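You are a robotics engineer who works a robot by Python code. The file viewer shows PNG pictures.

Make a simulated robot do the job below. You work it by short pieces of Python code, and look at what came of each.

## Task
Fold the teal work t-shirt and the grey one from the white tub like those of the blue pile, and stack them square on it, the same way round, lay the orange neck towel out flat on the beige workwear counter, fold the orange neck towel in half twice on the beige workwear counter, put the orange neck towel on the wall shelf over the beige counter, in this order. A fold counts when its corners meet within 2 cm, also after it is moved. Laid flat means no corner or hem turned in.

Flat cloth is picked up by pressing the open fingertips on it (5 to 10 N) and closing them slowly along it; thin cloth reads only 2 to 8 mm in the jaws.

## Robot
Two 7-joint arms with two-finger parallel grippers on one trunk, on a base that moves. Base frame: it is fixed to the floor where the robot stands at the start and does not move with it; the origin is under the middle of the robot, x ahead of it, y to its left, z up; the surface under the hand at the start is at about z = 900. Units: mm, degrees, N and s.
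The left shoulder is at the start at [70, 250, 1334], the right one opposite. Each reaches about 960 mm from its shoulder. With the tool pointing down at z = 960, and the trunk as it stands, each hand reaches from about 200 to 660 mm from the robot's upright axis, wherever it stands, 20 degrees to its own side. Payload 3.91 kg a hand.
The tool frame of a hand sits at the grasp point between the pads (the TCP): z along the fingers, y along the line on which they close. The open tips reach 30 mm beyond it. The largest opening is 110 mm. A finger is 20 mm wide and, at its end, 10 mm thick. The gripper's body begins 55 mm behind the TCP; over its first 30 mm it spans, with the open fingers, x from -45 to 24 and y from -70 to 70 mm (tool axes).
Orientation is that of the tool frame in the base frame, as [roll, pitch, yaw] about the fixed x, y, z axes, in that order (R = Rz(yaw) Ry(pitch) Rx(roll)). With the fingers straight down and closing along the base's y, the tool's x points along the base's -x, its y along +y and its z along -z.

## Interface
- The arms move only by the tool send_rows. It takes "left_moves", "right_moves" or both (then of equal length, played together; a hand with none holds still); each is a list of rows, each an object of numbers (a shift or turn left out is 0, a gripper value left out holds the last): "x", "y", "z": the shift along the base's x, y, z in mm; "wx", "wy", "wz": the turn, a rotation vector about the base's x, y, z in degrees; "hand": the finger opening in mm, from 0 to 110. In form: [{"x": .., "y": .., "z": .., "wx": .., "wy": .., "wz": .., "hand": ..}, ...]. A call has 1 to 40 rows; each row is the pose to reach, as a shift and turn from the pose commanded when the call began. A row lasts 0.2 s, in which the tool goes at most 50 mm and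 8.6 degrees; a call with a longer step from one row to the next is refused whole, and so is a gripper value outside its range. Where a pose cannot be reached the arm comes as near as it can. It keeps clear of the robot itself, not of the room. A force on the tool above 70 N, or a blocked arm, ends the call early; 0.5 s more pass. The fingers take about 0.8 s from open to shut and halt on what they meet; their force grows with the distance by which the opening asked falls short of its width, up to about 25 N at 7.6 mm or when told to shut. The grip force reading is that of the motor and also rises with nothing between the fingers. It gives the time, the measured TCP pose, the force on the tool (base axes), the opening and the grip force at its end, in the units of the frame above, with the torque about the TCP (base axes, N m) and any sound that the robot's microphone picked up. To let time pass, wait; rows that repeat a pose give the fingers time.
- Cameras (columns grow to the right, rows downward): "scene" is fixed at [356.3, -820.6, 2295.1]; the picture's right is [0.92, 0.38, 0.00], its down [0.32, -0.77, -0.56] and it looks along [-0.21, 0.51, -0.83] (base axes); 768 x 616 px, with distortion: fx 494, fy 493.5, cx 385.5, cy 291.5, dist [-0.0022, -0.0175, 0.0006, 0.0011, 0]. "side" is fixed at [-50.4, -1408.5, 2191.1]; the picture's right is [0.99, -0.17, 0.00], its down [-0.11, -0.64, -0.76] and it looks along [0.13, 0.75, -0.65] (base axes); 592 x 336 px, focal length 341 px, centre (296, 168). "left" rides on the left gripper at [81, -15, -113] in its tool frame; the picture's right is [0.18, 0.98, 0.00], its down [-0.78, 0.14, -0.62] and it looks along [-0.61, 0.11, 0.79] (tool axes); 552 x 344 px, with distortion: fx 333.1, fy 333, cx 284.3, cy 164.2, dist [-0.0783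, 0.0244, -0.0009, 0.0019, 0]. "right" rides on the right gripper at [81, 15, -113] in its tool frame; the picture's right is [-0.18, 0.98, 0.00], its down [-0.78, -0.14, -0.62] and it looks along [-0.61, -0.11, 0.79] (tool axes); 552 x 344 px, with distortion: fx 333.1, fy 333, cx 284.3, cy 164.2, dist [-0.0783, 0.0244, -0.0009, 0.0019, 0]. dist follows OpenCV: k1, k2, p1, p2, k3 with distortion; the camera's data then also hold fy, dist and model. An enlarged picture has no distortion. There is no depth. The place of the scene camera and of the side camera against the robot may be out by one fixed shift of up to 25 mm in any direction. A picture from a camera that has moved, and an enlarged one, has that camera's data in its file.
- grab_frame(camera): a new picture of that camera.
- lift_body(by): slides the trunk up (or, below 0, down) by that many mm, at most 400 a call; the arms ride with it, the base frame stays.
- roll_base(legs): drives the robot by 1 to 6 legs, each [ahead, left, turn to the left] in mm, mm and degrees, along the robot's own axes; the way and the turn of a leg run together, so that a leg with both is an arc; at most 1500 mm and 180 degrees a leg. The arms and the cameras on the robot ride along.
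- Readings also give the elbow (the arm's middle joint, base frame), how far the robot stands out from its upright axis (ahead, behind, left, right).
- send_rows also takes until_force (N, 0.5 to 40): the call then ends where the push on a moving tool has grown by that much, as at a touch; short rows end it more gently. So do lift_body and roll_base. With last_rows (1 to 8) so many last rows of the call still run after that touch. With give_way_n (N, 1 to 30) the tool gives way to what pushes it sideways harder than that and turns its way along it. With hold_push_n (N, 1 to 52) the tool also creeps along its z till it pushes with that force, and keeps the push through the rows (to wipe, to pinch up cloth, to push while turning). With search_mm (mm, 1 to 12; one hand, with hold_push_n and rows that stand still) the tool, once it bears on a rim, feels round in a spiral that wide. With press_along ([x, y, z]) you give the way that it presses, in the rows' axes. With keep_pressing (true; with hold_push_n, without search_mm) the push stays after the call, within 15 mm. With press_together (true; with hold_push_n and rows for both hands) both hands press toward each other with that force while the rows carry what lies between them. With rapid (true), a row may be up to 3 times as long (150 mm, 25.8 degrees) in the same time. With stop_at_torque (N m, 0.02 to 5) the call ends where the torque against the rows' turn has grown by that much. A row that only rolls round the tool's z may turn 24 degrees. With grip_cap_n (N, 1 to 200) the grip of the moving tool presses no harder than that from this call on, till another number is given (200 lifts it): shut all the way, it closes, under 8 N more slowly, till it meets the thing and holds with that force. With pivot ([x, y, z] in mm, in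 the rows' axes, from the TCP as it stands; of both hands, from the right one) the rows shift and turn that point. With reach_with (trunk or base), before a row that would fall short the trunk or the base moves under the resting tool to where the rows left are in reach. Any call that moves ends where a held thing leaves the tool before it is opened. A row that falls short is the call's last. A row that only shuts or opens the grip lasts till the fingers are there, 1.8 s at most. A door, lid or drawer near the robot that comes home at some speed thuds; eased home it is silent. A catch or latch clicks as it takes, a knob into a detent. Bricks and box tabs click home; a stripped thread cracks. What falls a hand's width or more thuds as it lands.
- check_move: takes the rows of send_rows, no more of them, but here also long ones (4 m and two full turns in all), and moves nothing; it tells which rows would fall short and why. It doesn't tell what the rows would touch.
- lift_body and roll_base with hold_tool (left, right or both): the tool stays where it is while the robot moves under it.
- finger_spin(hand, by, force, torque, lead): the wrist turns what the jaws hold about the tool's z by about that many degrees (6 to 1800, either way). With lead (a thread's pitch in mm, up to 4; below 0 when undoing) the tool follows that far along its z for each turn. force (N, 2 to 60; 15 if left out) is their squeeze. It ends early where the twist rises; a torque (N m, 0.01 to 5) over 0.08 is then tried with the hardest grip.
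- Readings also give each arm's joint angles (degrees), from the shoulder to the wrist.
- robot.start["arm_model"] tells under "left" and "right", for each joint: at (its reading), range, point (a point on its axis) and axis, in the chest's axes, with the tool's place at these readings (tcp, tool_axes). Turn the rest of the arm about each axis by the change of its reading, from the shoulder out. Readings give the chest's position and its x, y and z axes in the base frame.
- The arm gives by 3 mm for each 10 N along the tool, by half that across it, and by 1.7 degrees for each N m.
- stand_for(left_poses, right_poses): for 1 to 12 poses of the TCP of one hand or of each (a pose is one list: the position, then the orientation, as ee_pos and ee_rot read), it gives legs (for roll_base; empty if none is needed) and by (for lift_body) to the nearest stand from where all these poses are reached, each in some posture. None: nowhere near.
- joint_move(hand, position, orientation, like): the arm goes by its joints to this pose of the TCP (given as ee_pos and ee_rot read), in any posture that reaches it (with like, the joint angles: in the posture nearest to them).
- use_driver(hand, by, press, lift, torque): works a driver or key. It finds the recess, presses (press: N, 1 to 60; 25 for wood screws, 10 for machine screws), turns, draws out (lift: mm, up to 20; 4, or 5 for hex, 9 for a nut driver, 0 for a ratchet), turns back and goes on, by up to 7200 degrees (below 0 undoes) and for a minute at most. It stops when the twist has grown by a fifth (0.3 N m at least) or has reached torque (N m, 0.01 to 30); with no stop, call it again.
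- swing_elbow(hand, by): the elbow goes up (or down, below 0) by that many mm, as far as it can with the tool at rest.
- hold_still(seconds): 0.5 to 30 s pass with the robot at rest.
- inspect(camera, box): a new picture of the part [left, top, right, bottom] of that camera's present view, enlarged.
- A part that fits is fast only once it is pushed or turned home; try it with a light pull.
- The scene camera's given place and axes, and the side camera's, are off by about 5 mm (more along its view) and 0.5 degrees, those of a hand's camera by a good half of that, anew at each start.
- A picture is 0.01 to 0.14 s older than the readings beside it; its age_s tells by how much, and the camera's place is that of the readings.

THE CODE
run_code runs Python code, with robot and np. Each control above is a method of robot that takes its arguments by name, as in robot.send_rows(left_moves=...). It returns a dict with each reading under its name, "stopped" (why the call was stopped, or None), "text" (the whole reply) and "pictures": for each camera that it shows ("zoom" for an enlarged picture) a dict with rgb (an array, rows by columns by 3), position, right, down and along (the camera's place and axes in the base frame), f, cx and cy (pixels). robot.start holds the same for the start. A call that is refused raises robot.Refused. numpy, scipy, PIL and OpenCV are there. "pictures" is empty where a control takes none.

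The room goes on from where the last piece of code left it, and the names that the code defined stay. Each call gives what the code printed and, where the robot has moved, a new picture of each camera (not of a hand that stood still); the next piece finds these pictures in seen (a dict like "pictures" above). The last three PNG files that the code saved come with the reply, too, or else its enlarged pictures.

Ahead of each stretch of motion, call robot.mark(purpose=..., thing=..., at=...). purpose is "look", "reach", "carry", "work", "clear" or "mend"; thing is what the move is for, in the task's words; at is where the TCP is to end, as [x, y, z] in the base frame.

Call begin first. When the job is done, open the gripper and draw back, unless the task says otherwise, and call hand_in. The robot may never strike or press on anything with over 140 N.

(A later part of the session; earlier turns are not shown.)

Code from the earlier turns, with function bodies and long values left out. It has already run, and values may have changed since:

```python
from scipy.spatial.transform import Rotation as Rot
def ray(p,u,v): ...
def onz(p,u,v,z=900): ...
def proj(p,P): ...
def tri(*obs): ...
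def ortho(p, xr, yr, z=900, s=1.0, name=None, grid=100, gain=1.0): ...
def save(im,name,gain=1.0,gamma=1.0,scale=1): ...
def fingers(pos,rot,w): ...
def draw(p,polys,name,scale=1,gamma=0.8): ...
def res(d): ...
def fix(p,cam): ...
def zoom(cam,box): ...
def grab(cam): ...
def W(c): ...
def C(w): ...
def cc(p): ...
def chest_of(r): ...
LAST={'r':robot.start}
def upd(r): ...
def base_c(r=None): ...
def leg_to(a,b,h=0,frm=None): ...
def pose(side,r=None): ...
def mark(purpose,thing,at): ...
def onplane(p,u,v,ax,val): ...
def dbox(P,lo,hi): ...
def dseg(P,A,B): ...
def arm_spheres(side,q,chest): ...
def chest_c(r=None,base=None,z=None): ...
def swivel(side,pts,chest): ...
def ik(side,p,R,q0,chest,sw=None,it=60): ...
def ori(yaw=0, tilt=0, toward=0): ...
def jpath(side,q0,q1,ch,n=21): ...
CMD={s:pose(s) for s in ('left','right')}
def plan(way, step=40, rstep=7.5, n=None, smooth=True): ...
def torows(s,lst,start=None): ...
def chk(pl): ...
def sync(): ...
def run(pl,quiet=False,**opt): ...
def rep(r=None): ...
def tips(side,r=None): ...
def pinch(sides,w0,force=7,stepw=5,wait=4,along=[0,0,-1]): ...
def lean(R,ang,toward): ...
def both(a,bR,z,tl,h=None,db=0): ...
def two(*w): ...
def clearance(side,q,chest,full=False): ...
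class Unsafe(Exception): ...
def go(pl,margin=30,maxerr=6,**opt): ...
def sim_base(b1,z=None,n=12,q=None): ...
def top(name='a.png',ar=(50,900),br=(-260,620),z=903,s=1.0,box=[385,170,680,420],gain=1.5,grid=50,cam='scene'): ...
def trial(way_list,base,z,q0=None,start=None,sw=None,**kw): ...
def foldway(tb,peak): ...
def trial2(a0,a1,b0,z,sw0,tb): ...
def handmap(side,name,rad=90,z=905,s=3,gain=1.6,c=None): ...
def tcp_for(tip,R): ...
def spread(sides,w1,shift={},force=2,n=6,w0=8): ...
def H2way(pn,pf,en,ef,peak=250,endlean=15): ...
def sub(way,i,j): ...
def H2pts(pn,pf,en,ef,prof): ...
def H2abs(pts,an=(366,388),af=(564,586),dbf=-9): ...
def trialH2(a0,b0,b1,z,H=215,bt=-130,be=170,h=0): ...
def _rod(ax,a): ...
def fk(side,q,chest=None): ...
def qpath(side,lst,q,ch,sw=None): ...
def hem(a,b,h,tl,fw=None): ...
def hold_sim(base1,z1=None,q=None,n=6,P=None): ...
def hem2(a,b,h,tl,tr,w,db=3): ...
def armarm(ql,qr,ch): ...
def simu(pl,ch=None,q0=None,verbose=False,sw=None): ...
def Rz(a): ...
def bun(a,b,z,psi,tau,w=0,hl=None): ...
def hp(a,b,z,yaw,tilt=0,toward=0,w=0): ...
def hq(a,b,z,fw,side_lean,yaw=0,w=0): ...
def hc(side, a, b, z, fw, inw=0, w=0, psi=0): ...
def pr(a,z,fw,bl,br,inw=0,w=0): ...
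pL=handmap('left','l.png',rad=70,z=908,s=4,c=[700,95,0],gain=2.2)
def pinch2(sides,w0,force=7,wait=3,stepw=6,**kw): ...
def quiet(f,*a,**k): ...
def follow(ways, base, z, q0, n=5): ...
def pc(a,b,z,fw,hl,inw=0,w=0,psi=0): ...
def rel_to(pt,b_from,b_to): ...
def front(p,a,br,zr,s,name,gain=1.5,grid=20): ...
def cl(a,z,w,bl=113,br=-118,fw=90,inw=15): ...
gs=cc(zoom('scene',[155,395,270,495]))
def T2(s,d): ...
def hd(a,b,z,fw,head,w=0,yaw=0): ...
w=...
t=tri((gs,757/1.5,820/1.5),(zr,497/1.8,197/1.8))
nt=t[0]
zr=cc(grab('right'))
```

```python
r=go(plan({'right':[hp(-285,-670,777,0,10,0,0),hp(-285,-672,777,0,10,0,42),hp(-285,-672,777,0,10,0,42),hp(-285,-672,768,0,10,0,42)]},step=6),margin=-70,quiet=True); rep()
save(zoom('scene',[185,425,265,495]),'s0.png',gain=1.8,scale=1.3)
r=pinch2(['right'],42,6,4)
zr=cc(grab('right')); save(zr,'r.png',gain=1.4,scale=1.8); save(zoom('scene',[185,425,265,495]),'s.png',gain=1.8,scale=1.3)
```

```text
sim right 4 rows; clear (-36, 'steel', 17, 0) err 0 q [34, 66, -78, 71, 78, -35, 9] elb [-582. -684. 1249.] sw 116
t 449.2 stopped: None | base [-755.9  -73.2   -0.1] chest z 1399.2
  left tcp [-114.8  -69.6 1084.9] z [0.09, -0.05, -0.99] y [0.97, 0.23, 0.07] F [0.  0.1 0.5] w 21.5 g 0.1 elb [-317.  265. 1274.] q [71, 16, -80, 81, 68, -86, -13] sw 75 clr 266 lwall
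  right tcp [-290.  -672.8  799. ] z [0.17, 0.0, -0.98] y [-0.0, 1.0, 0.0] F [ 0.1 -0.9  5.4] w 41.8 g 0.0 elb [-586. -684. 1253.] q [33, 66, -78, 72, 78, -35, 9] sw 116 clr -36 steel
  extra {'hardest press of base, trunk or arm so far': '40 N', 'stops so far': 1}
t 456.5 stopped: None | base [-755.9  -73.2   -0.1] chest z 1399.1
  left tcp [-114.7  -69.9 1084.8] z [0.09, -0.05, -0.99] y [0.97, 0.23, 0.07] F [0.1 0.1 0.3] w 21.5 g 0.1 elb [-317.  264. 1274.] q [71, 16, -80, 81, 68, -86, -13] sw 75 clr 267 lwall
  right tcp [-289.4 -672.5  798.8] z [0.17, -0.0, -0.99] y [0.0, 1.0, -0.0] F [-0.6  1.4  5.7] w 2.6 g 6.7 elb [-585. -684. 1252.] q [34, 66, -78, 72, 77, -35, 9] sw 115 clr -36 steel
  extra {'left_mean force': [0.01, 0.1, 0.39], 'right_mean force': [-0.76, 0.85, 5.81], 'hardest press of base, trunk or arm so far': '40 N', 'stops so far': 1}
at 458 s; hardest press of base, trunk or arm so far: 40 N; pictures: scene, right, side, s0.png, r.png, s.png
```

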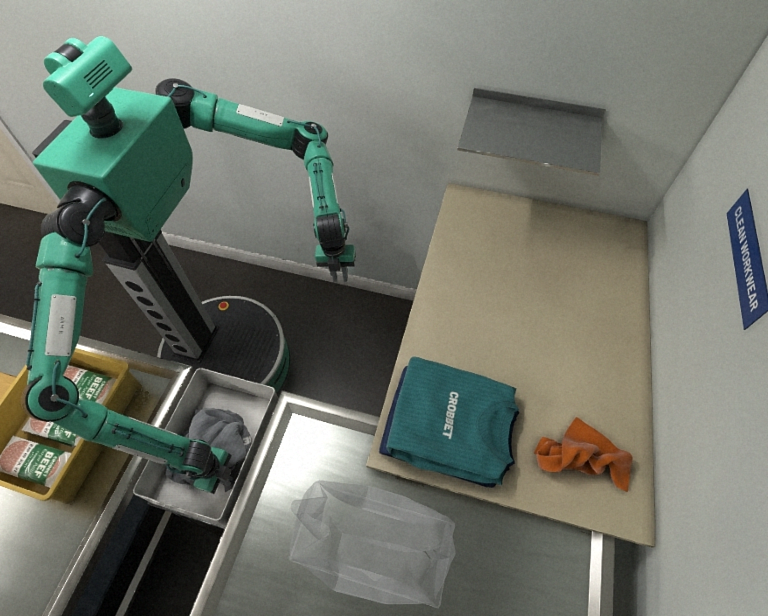

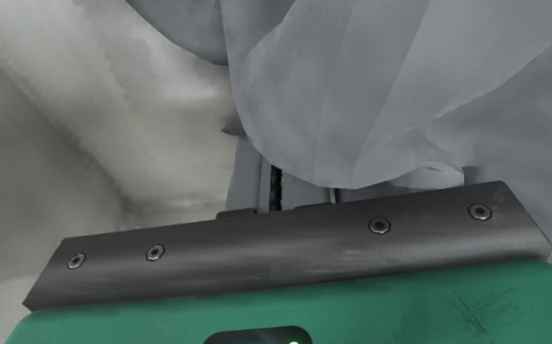

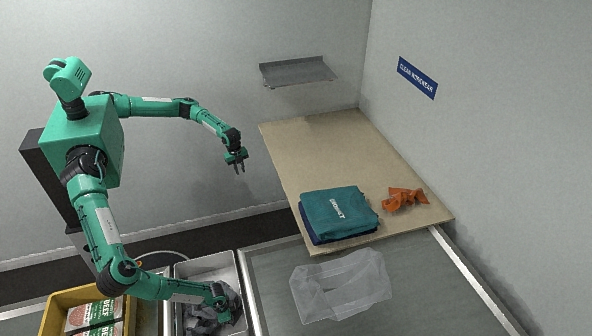

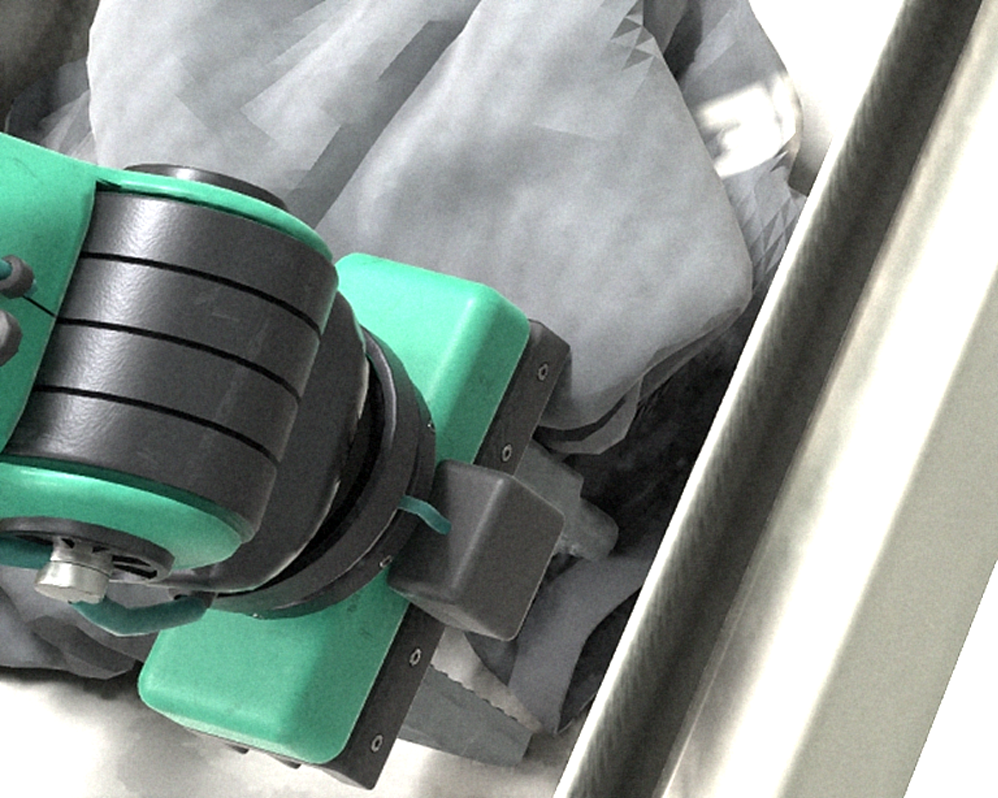

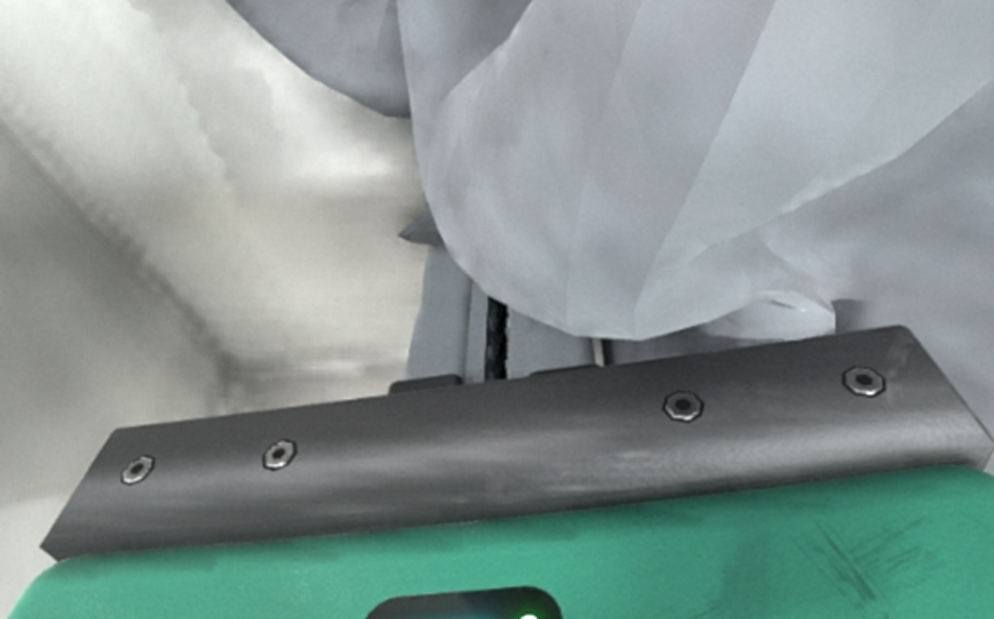

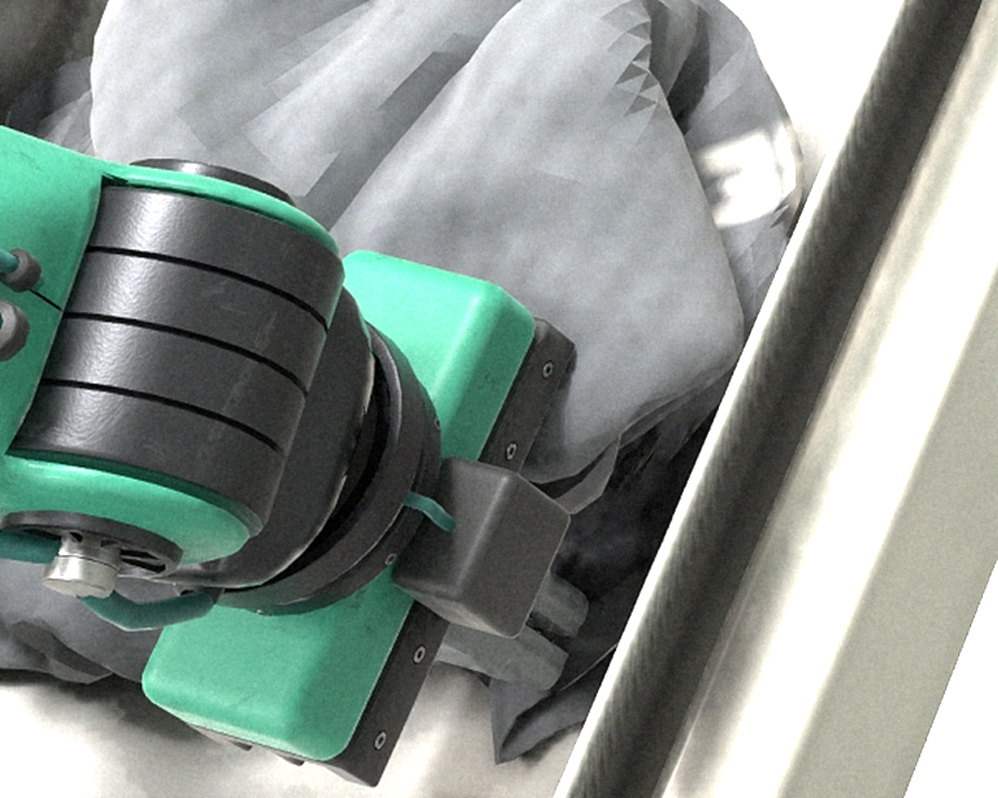

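```python
mark('carry','grey t-shirt',[-180,-200,1640])
rows=[{'z':float(z),'hand':0.} for z in (2,4,6,12,22,32)]
r=upd(robot.send_rows(right_moves=rows)); sync(); rep()
save(zoom('scene',[185,425,265,495]),'s.png',gain=1.8,scale=1.3)
```

```text
t 461.1 stopped: None | base [-755.9  -73.2   -0.1] chest z 1399.4
  left tcp [-114.4  -70.1 1084.7] z [0.09, -0.05, -0.99] y [0.97, 0.23, 0.07] F [0.1 0.2 0.4] w 21.5 g 0.0 elb [-317.  265. 1274.] q [71, 16, -80, 81, 68, -86, -13] sw 75 clr 267 lwall
  right tcp [-290.2 -672.2  828.4] z [0.17, -0.0, -0.99] y [0.0, 1.0, -0.0] F [-0.2  0.1 -0.5] w 1.9 g 4.8 elb [-595. -694. 1272.] q [34, 70, -77, 77, 76, -38, 12] sw 115 clr -18 steel
  extra {'hardest press of base, trunk or arm so far': '40 N', 'stops so far': 1}
at 462 s; hardest press of base, trunk or arm so far: 40 N; pictures: scene, right, side, s.png
```

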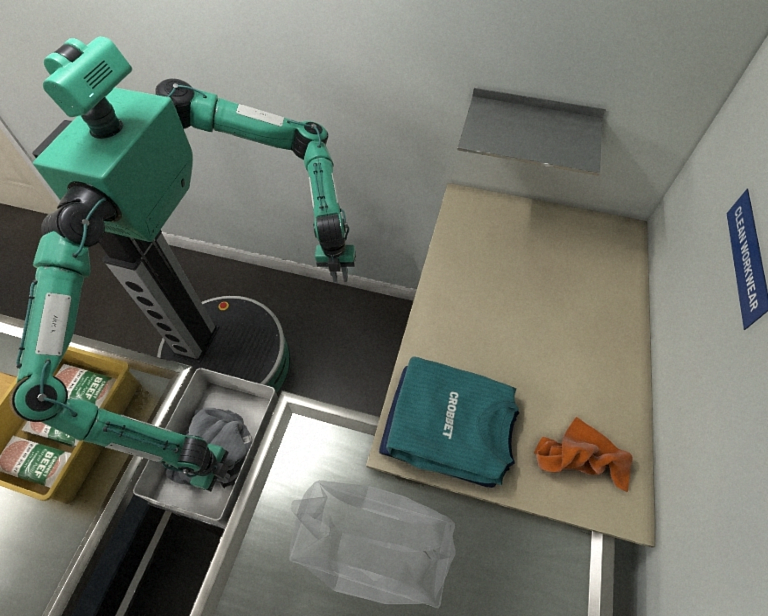

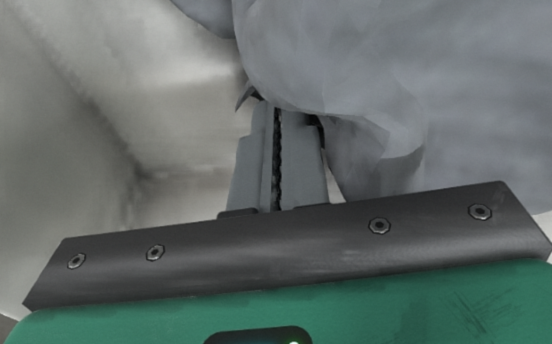

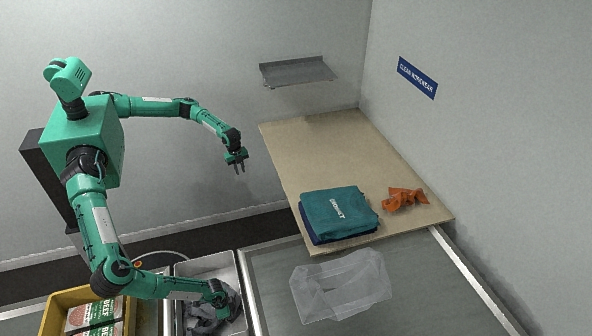

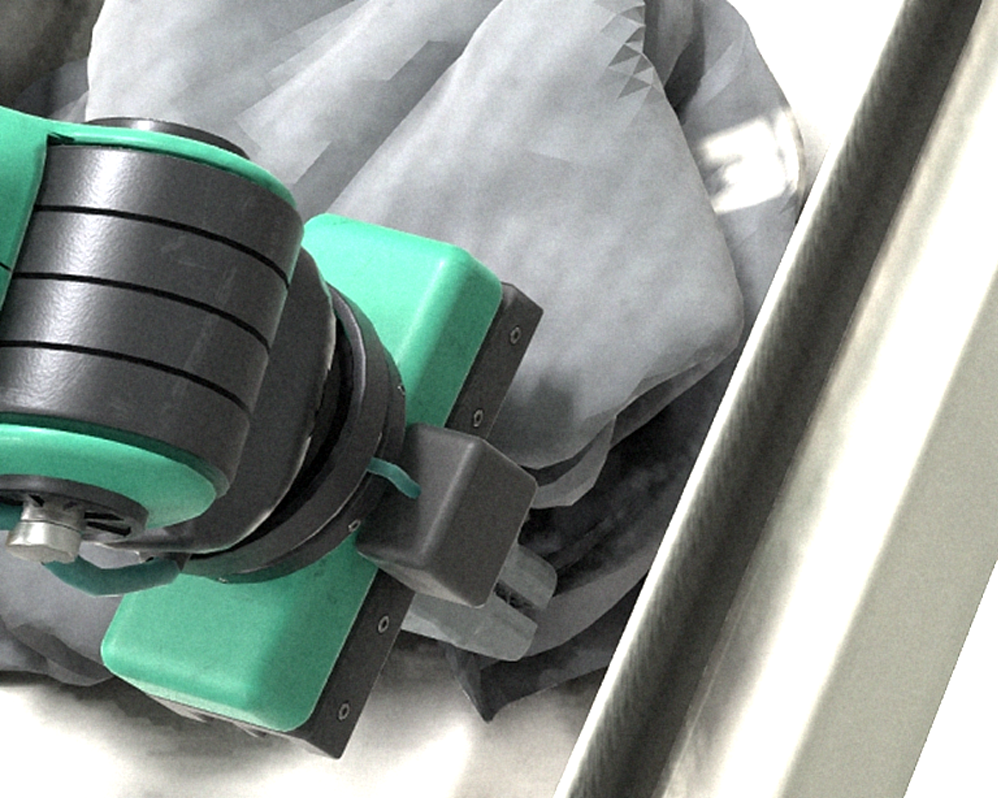

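```python
w={'right':[hp(-295,-668,870,0,12),hp(-315,-640,980,0,22),hd(-320,-605,1250,50,-15)]}
r=go(plan(w,step=35),margin=-60)
save(zoom('side',[110,170,290,336]),'s2.png',gain=1.5,scale=1.8); save(zoom('scene',[60,330,290,520]),'s.png',gain=1.6,scale=1.3)
```

```text
sim right 13 rows; clear (15, 'steel', 17, 0) err 0 q [53, 116, -66, 139, 45, -41, 69] elb [-811. -694. 1501.] sw 108
t 465.3 stopped: None | base [-755.9  -73.2   -0.1] chest z 1397.6
  left tcp [-114.5  -70.  1084.7] z [0.09, -0.05, -0.99] y [0.97, 0.23, 0.07] F [-0.1  0.5  0.2] w 21.5 g 0.0 elb [-316.  264. 1273.] q [71, 16, -80, 81, 68, -86, -13] sw 75 clr 267 lwall
  right tcp [-343.1 -598.6 1268.6] z [0.74, -0.2, -0.65] y [0.26, 0.96, 0.0] F [-0.5 -0.2 -0.7] w 1.9 g 4.5 elb [-815. -689. 1503.] q [53, 117, -65, 139, 45, -42, 69] sw 108 clr 367 steel
  extra {'hardest press of base, trunk or arm so far': '40 N', 'stops so far': 1}
at 467 s; hardest press of base, trunk or arm so far: 40 N; pictures: scene, right, side, s2.png, s.png
```

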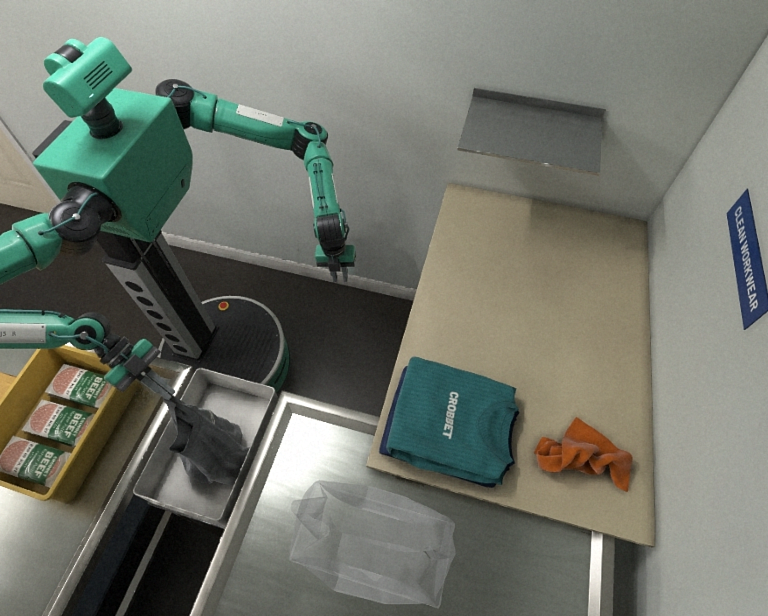

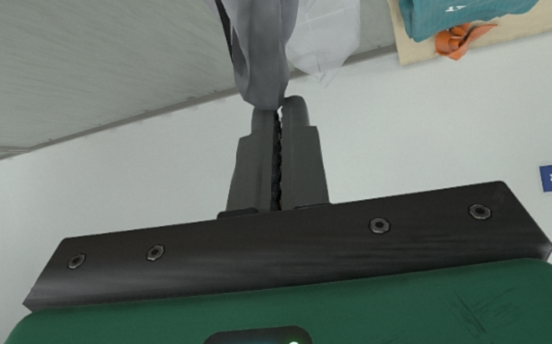

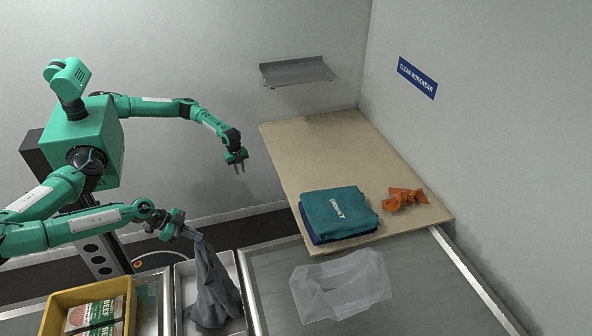

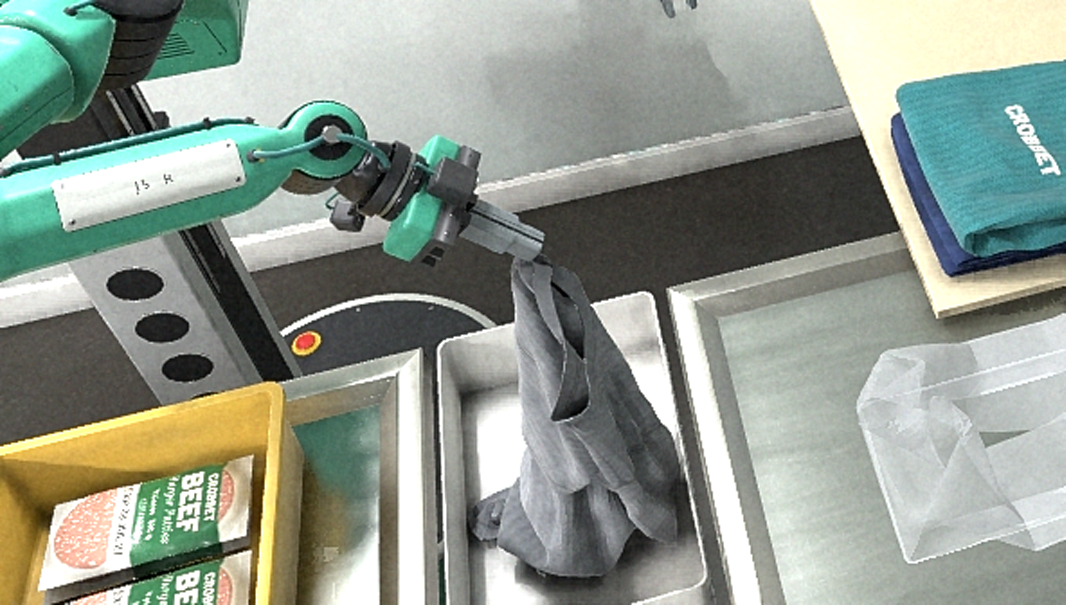

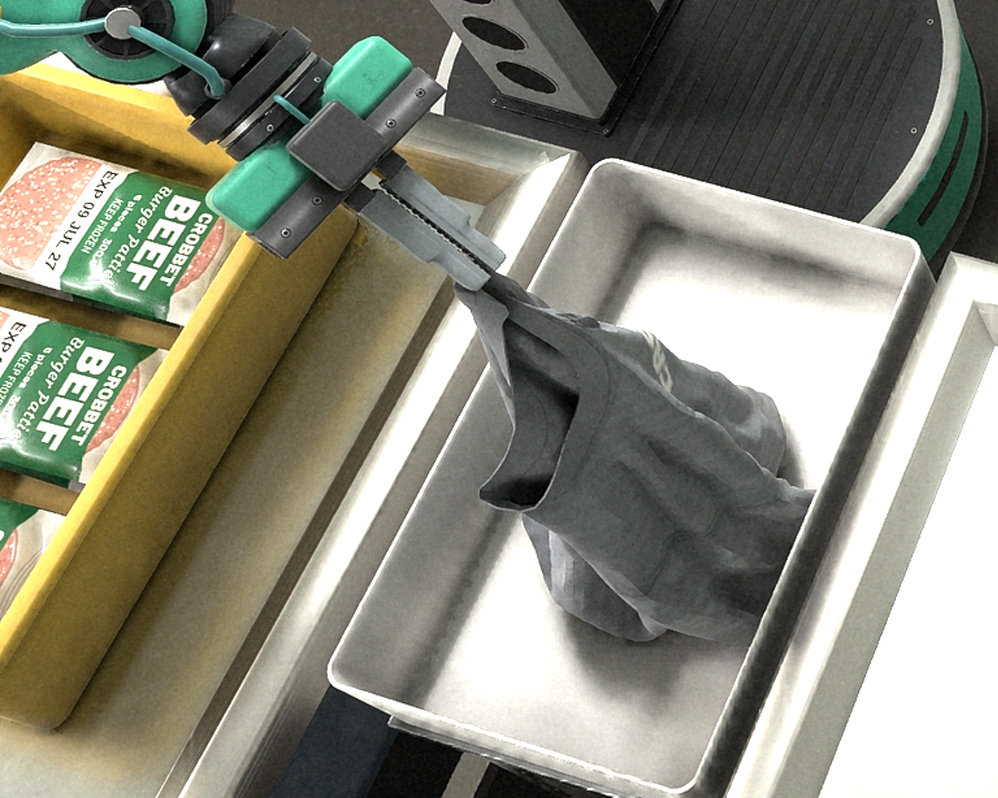

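```python
r=upd(robot.send_rows(right_moves=[{'hand':0.}]*3,grip_cap_n=20)); sync(); rep()
save(zoom('right',[200,50,360,170]),'r.png',gain=1.8,scale=1.6)
```

```text
t 468.5 stopped: None | base [-755.9  -73.2   -0.1] chest z 1397.8
  left tcp [-114.5  -70.2 1084.7] z [0.09, -0.05, -0.99] y [0.97, 0.23, 0.07] F [0.1 0.5 0.2] w 21.5 g 0.0 elb [-316.  264. 1273.] q [71, 16, -80, 81, 68, -86, -13] sw 75 clr 267 lwall
  right tcp [-342.9 -599.8 1268.9] z [0.74, -0.2, -0.64] y [0.26, 0.96, 0.01] F [-0.4 -0.2 -0.7] w 1.5 g 25.0 elb [-817. -690. 1500.] q [54, 117, -66, 139, 45, -41, 69] sw 107 clr 367 steel
  extra {'left_mean force': [-0.08, 0.54, 0.23], 'right_mean force': [-0.32, -0.12, -0.72], 'hardest press of base, trunk or arm so far': '40 N', 'stops so far': 1}
at 469 s; hardest press of base, trunk or arm so far: 40 N; pictures: scene, side, r.png
```

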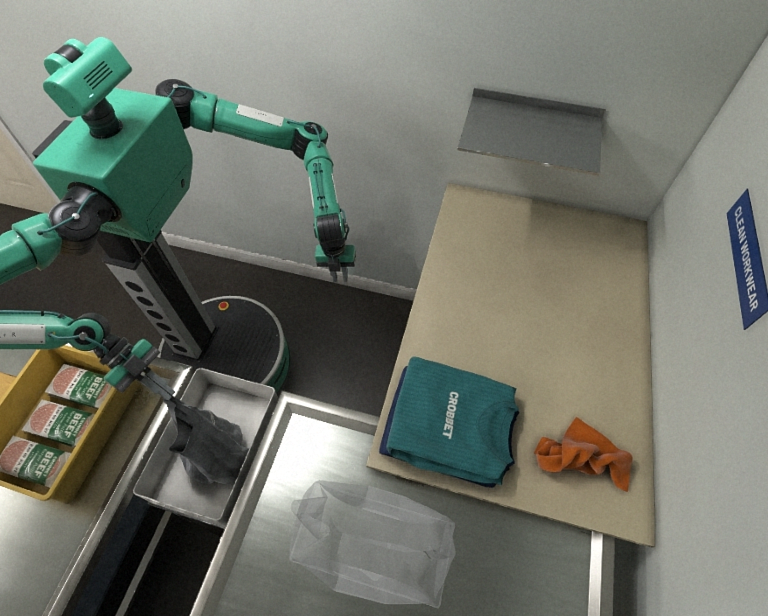

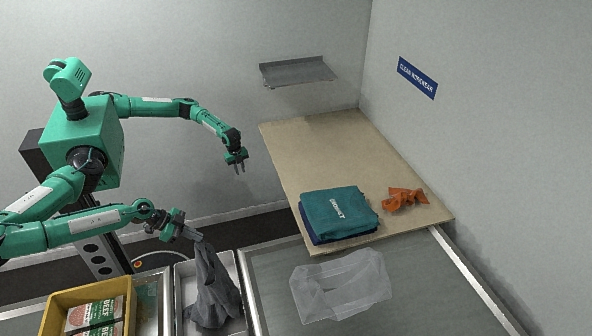

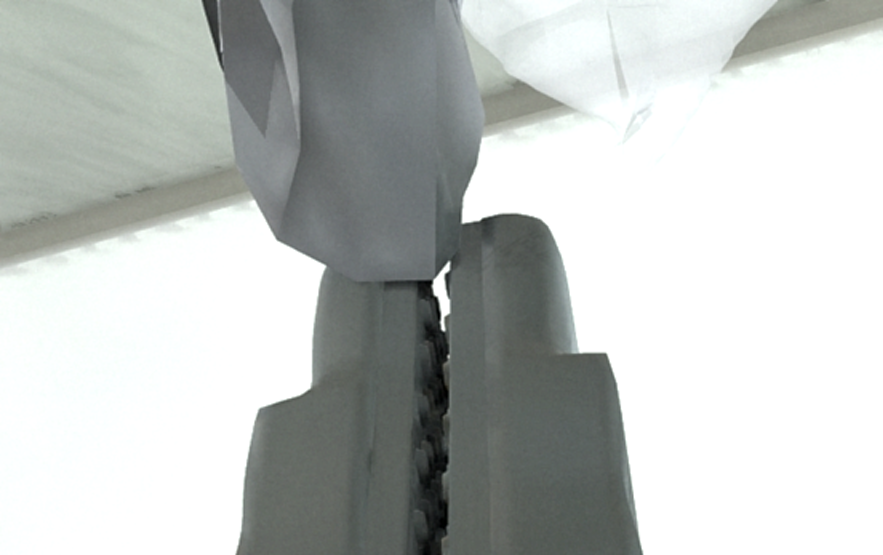

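```python
r=upd(robot.lift_body(by=92)); sync()
w={'right':[hd(-300,-585,1560,78,-12),hd(-270,-520,1680,88,-5)]}
r=go(plan(w,step=35))
save(zoom('side',[110,140,290,336]),'s1.png',gain=1.5,scale=1.8)
print(r['right_width'],r['right_ft_force'])
```

```text
sim right 10 rows; clear (481, 'steel', 19, 0) err 0 q [58, 105, -22, 136, 54, -50, 63] elb [-761. -716. 1556.] sw 79
t 473.7 stopped: None | base [-755.9  -73.2   -0.1] chest z 1491.3
  left tcp [-115.6  -70.2 1177.5] z [0.09, -0.05, -0.99] y [0.97, 0.23, 0.07] F [-0.3  0.4  0.4] w 21.5 g 0.0 elb [-317.  265. 1366.] q [71, 16, -80, 81, 68, -86, -13] sw 75 clr 267 lwall
  right tcp [-301.  -517.7 1682. ] z [1.0, -0.09, -0.03] y [0.09, 1.0, -0.01] F [-0.2 -0.2 -1.1] w 1.5 g 25.4 elb [-767. -712. 1559.] q [60, 106, -22, 136, 54, -50, 63] sw 79 clr 553 steel
  extra {'hardest press of base, trunk or arm so far': '40 N', 'stops so far': 1}
1.5 [-0.2, -0.2, -1.1]
at 475 s; hardest press of base, trunk or arm so far: 40 N; pictures: scene, right, left, side, s1.png
```

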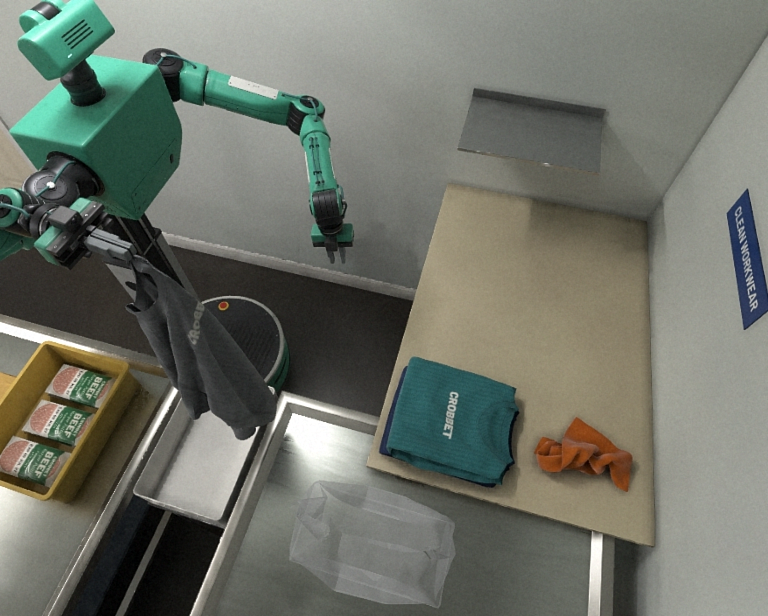

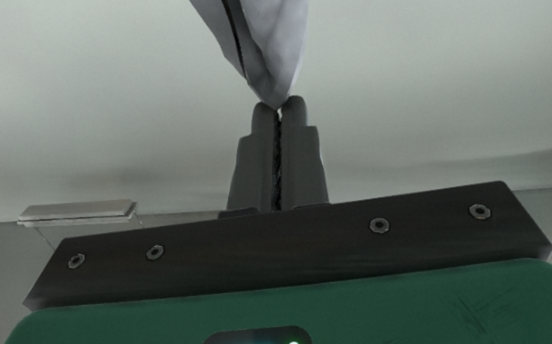

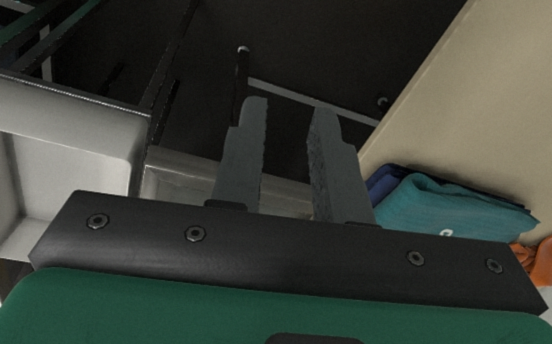

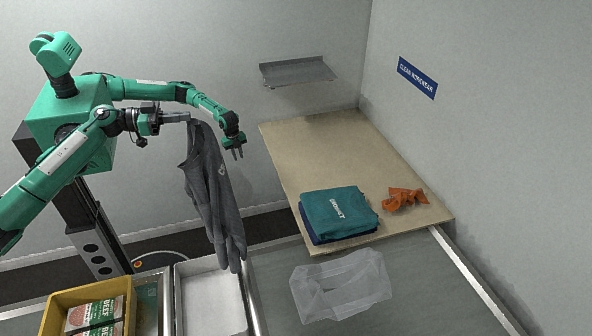

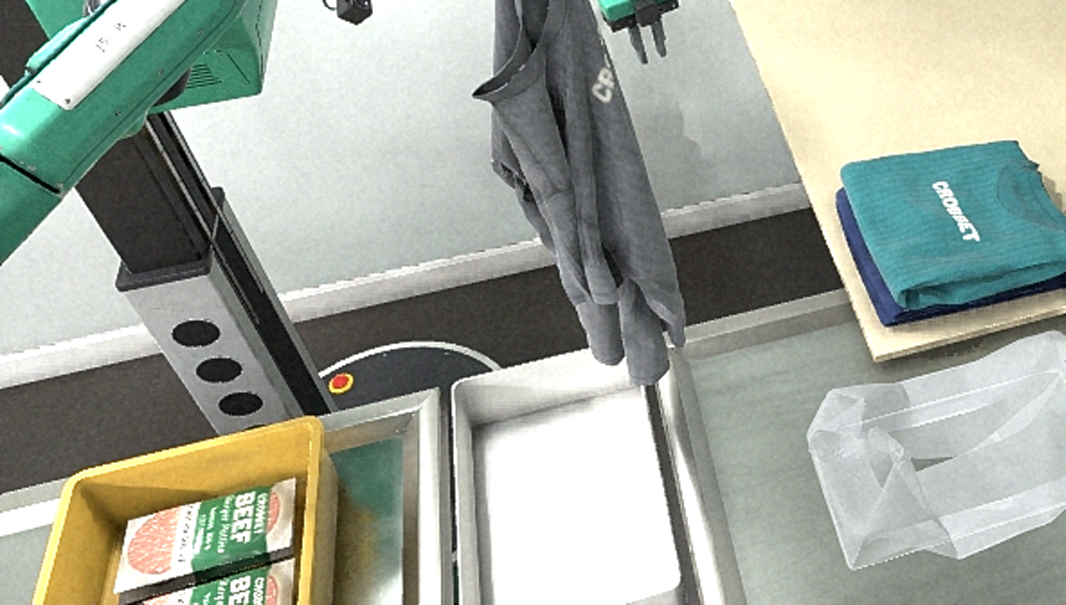

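```python
def hh(a,b,z,head,pitch=0,roll=0,w=0):
    # fingers along heading `head`, pitched down by `pitch`; roll 0: closing level, camera below; 180: camera above; +-90: closing upright
    R=Rz(head)@ori(0,90-pitch,0)@Rot.from_euler('z',roll,degrees=True).as_matrix(); return (tcp_for([a,b,z],R),R,w)
mark('carry','grey t-shirt',[-180,-130,1680])
for roll in (0,180):
  for swv in (None,35):
    q0={s:np.array(LAST['r'][s+'_joint angles']) for s in CMD}
    if swv: q0['left']=ik('left',*CMD['left'][:2],q0['left'],chest_c(),swv,it=80)[0]; print('elbow',fk('left',q0['left'],chest_c())[2][3].round())
    w=two((hh(-170,90,1330,-25,45,-60 if roll==0 else -120,40),hh(-220,-380,1690,5,0)),(hh(-270,50,1545,-50,0,0 if roll==0 else -180,60),hh(-150,-140,1690,15,0)))
    print(roll,swv); trial([w],base_c(),1491,q0)
```

```text
0 None
 sim left 27 rows; clear (-15, 'lwall', 7, 26) err 2 q [62, 69, -47, 143, 45, -28, 49] elb [-542.  545. 1429.] sw 74
 sim right 27 rows; clear (497, 'steel', 7, 16) err 0 q [84, 26, -47, 123, 22, -87, 53] elb [-324. -489. 1465.] sw 61
elbow [-376.  187. 1239.]
0 35
 sim left 27 rows; clear (272, 'lwall', 7, 26) err 2 q [34, 12, 4, 143, 60, -83, 2] elb [-450.  258. 1179.] sw 7
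 sim right 27 rows; clear (497, 'steel', 7, 16) err 0 q [84, 26, -47, 123, 22, -87, 53] elb [-324. -489. 1465.] sw 61
180 None
 sim left 33 rows; clear (71, 'lwall', 7, 27) err 1 q [37, -7, 13, 143, 55, -100, 171] elb [-432.  130. 1186.] sw -14
 sim right 33 rows; clear (498, 'steel', 7, 24) err 0 q [84, 27, -47, 123, 22, -87, 54] elb [-324. -490. 1466.] sw 61
elbow [-376.  187. 1239.]
180 35
 sim left 33 rows; clear (312, 'shelf', 20, 12) err 15 q [41, -22, 21, 143, 48, -113, 161] elb [-425.   35. 1223.] sw -30
 sim right 33 rows; clear (498, 'steel', 7, 24) err 0 q [84, 27, -47, 123, 22, -87, 54] elb [-324. -490. 1466.] sw 61
at 475 s; hardest press of base, trunk or arm so far: 40 N; pictures: none, as the robot has not moved
```

```python
rep()
print(base_c())
ps=grab('scene'); pd=grab('side')
save(ps['rgb'] if isinstance(ps,dict) else ps,'s1.png',1.0,1.0,1.5)
save(pd['rgb'],'s2.png',1.0,1.0,2)
```

```text
t 473.7 stopped: None | base [-755.9  -73.2   -0.1] chest z 1491.3
  left tcp [-115.6  -70.2 1177.5] z [0.09, -0.05, -0.99] y [0.97, 0.23, 0.07] F [-0.3  0.4  0.4] w 21.5 g 0.0 elb [-317.  265. 1366.] q [71, 16, -80, 81, 68, -86, -13] sw 75 clr 267 lwall
  right tcp [-301.  -517.7 1682. ] z [1.0, -0.09, -0.03] y [0.09, 1.0, -0.01] F [-0.2 -0.2 -1.1] w 1.5 g 25.4 elb [-767. -712. 1559.] q [60, 106, -22, 136, 54, -50, 63] sw 79 clr 553 steel
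  extra {'hardest press of base, trunk or arm so far': '40 N', 'stops so far': 1}
[-755.9  -73.2   -0.1]
at 478 s; hardest press of base, trunk or arm so far: 40 N; pictures: s1.png, s2.png
```

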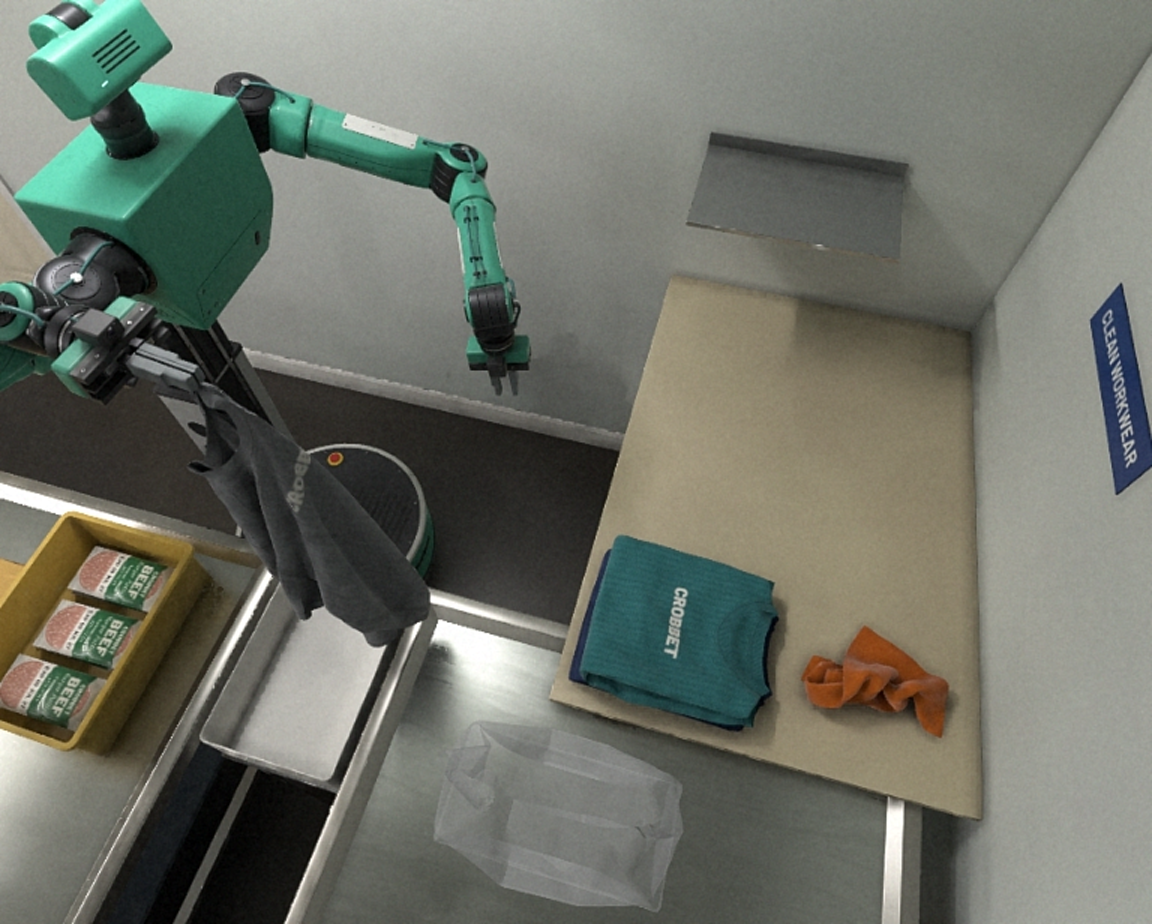

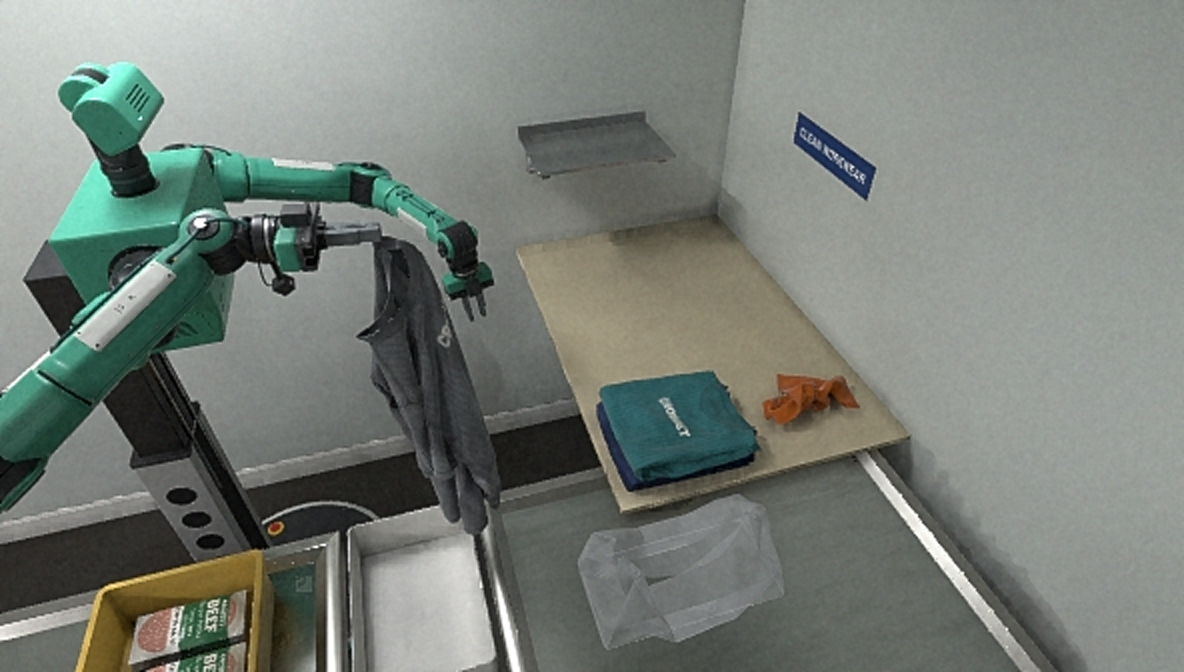

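```python
z1=zoom('scene',[100,240,310,450]); save(z1['rgb'],'s1.png',1.8,0.8,1.3)
z2=zoom('side',[160,110,280,275]); save(z2['rgb'],'s2.png',1.6,0.8,2)
z3=zoom('scene',[170,350,300,440]); save(z3['rgb'],'s3.png',2.0,0.8,1.3)
print(z1['rgb'].shape,z2['rgb'].shape,z3['rgb'].shape)
```

```text
(614, 768, 3) (336, 592, 3) (614, 768, 3)
at 478 s; hardest press of base, trunk or arm so far: 40 N; pictures: s1.png, s2.png, s3.png
```

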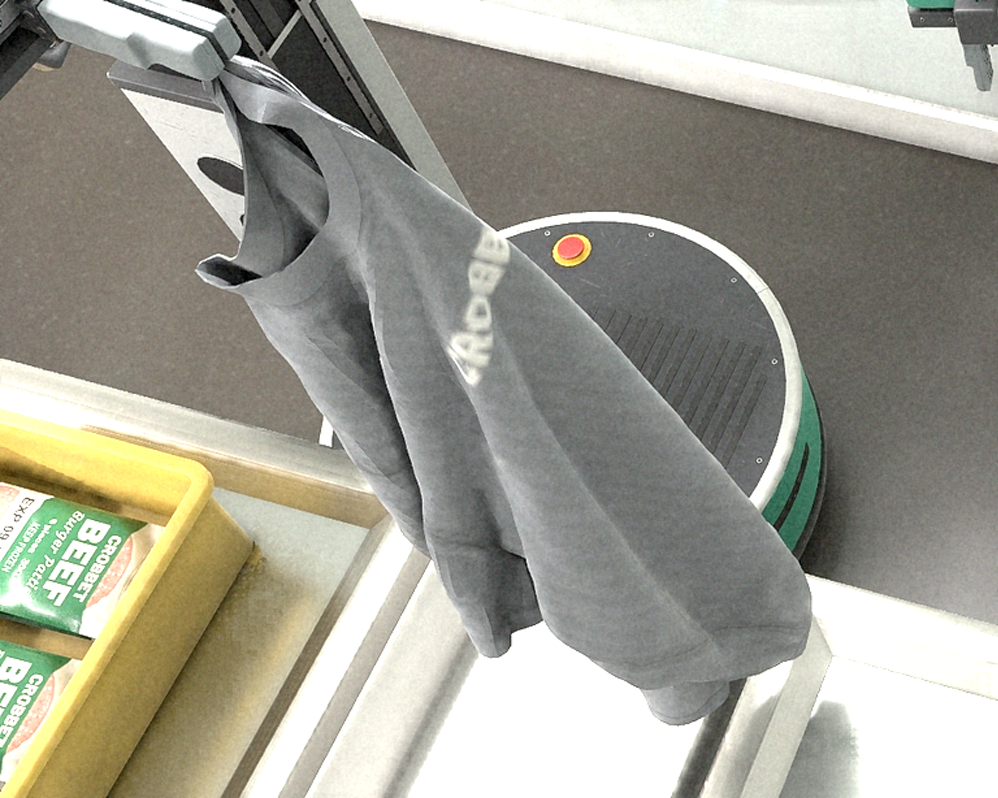

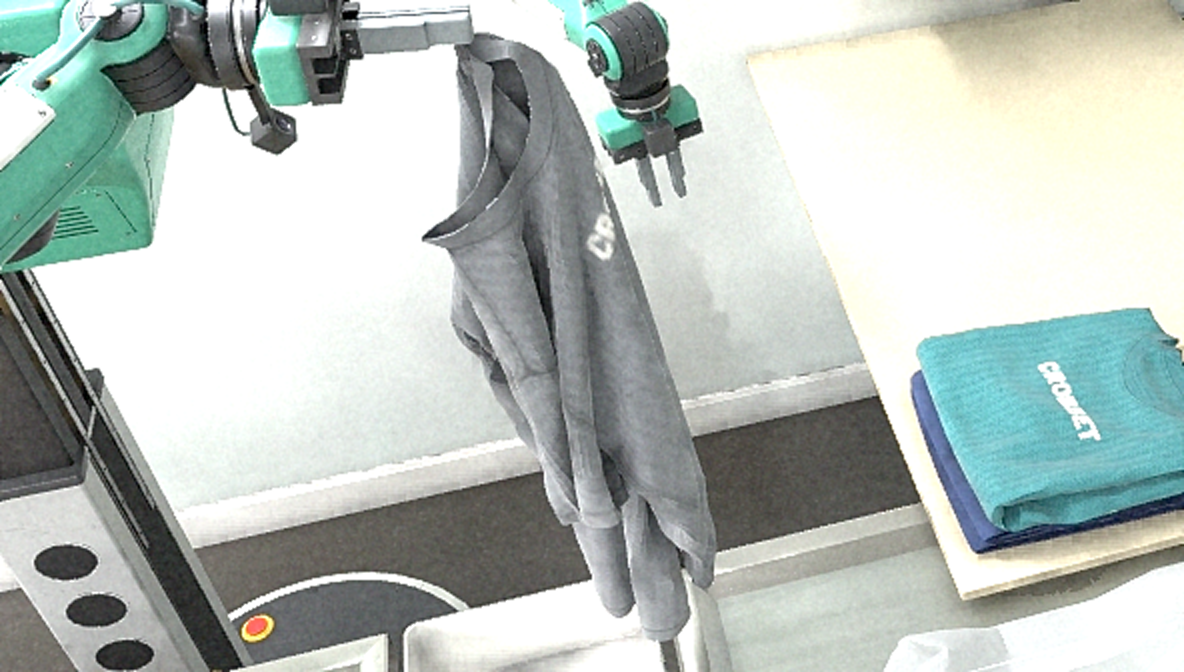

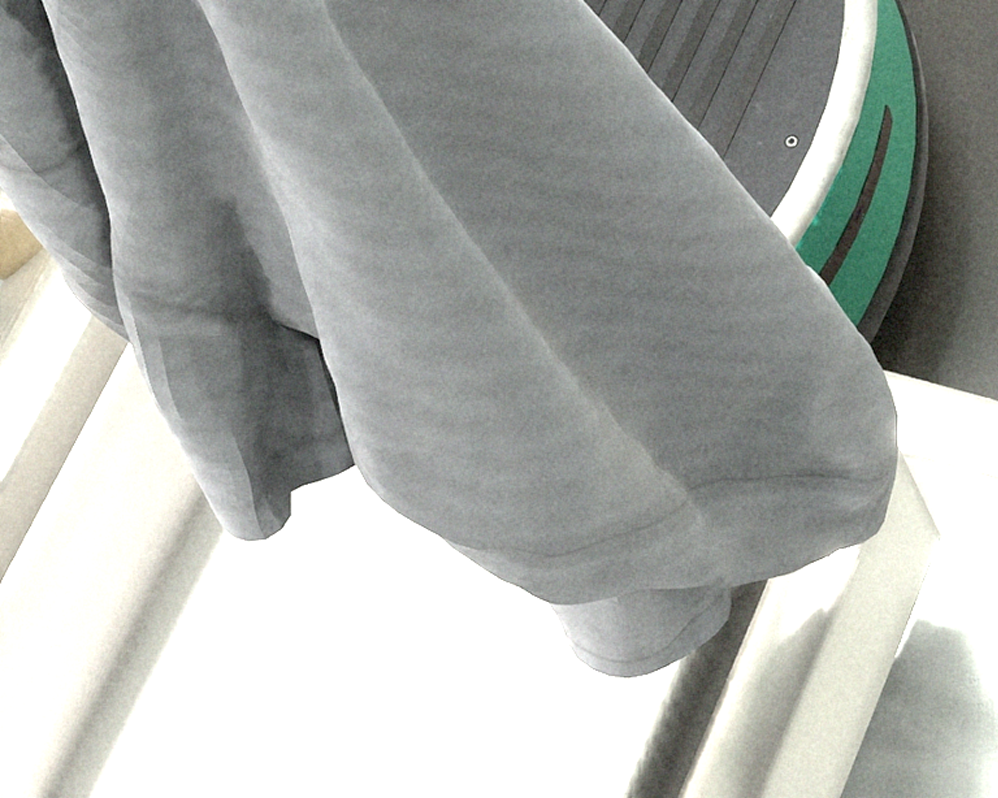

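```python
r=LAST['r']; ch=chest_c()
ql=np.array(r['left_joint angles']); qr=np.array(r['right_joint angles'])
res=ik('left',CMD['left'][0],CMD['left'][1],ql,ch,35,200)
print(res)
q35=res[0]
B=base_c(); Z=r['chest position'][2]
w=two((hh(-100,90,1330,-25,45,-60,40),hh(-190,-380,1690,5,0)),(hh(-170,60,1545,-50,0,0,60),hh(-70,-150,1690,15,0)))
out=trial([w],B,Z,q0={'left':q35,'right':qr})
```

```text
(array([  48.7,    4.2,  -44.5,   80.5,   35.8, -107.1,  -30.2]), 0.12481025817635615, 0.010089130137963984)
 sim left 27 rows; clear (263, 'lwall', 7, 26) err 0 q [38, 13, 1, 127, 61, -75, -8] elb [-431.  267. 1197.] sw 9
 sim right 27 rows; clear (489, 'steel', 7, 17) err 0 q [81, 26, -45, 112, 21, -75, 48] elb [-324. -483. 1447.] sw 56
at 478 s; hardest press of base, trunk or arm so far: 40 N; pictures: none, as the robot has not moved
```

```python
mark('reach','grey work t-shirt',(-170,60,1545))
r=upd(robot.swing_elbow(hand='left',by=-120)); sync(); rep()
pl=plan(w)
go(pl)
rep()
pL=grab('left'); save(pL['rgb'],'s1.png',1.4,0.8,2)
ps=zoom('scene',[120,60,440,380]); save(ps['rgb'],'s2.png',1.5,0.8,1.3)
pd=zoom('side',[170,60,370,260]); save(pd['rgb'],'s3.png',1.5,0.8,2)
```

```text
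t 479.5 stopped: None | base [-755.9  -73.2   -0.1] chest z 1489.8
  left tcp [-114.4  -70.  1176.9] z [0.08, -0.05, -1.0] y [0.97, 0.22, 0.07] F [-0.3  0.6  0.2] w 21.5 g 0.0 elb [-373.  198. 1243.] q [50, 6, -46, 81, 38, -107, -29] sw 37 clr 335 lwall
  right tcp [-300.  -517.9 1681.8] z [1.0, -0.09, -0.04] y [0.09, 1.0, -0.01] F [-0.4 -0.6 -0.7] w 1.5 g 25.5 elb [-764. -713. 1557.] q [59, 106, -22, 136, 54, -50, 62] sw 78 clr 551 steel
  extra {'hardest press of base, trunk or arm so far': '40 N', 'stops so far': 1}
 sim left 27 rows; clear (246, 'lwall', 7, 26) err 0 q [38, 16, 1, 127, 63, -72, -7] elb [-434.  284. 1200.] sw 13
 sim right 27 rows; clear (489, 'steel', 7, 18) err 0 q [81, 25, -46, 111, 20, -76, 48] elb [-320. -484. 1447.] sw 56
t 482.6 stopped: stopped in row 12 (right hand): the held thing left the tool; the commanded pose is now the measured one | base [-755.9  -73.2   -0.1] chest z 1490.1
  left tcp [-116.6   82.2 1293.3] z [0.46, -0.37, -0.81] y [0.07, 0.92, -0.38] F [-0.4 -0.   0.5] w 39.6 g 0.0 elb [-446.  236. 1175.] q [34, 9, -11, 109, 33, -105, 29] sw 14 clr 295 lwall
  right tcp [-249.4 -433.4 1689.1] z [1.0, 0.04, -0.01] y [-0.04, 1.0, 0.01] F [-0.7 -0.1  0.6] w 0.0 g 19.5 elb [-548. -699. 1449.] q [66, 70, -18, 135, 47, -75, 49] sw 54 clr 502 steel
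  extra {'hardest press of base, trunk or arm so far': '40 N', 'stops so far': 1, 'stopped in row 12 (right hand)': 'the held thing left the tool; the commanded pose is now the measured one'}
Traceback (most recent call last):
  File "code174", line 4, in <module>
    go(pl)
    ~~^^^^
  File "code24", line 27, in go
    if r['stopped'] and 'until_force' not in opt: raise Unsafe('stopped: '+r['stopped'])
                                                  ^^^^^^^^^^^^^^^^^^^^^^^^^^^^^^^^^^^^^^
Unsafe: stopped: stopped in row 12 (right hand): the held thing left the tool; the commanded pose is now the measured one
at 483 s; hardest press of base, trunk or arm so far: 40 N; pictures: scene, right, left, side
```

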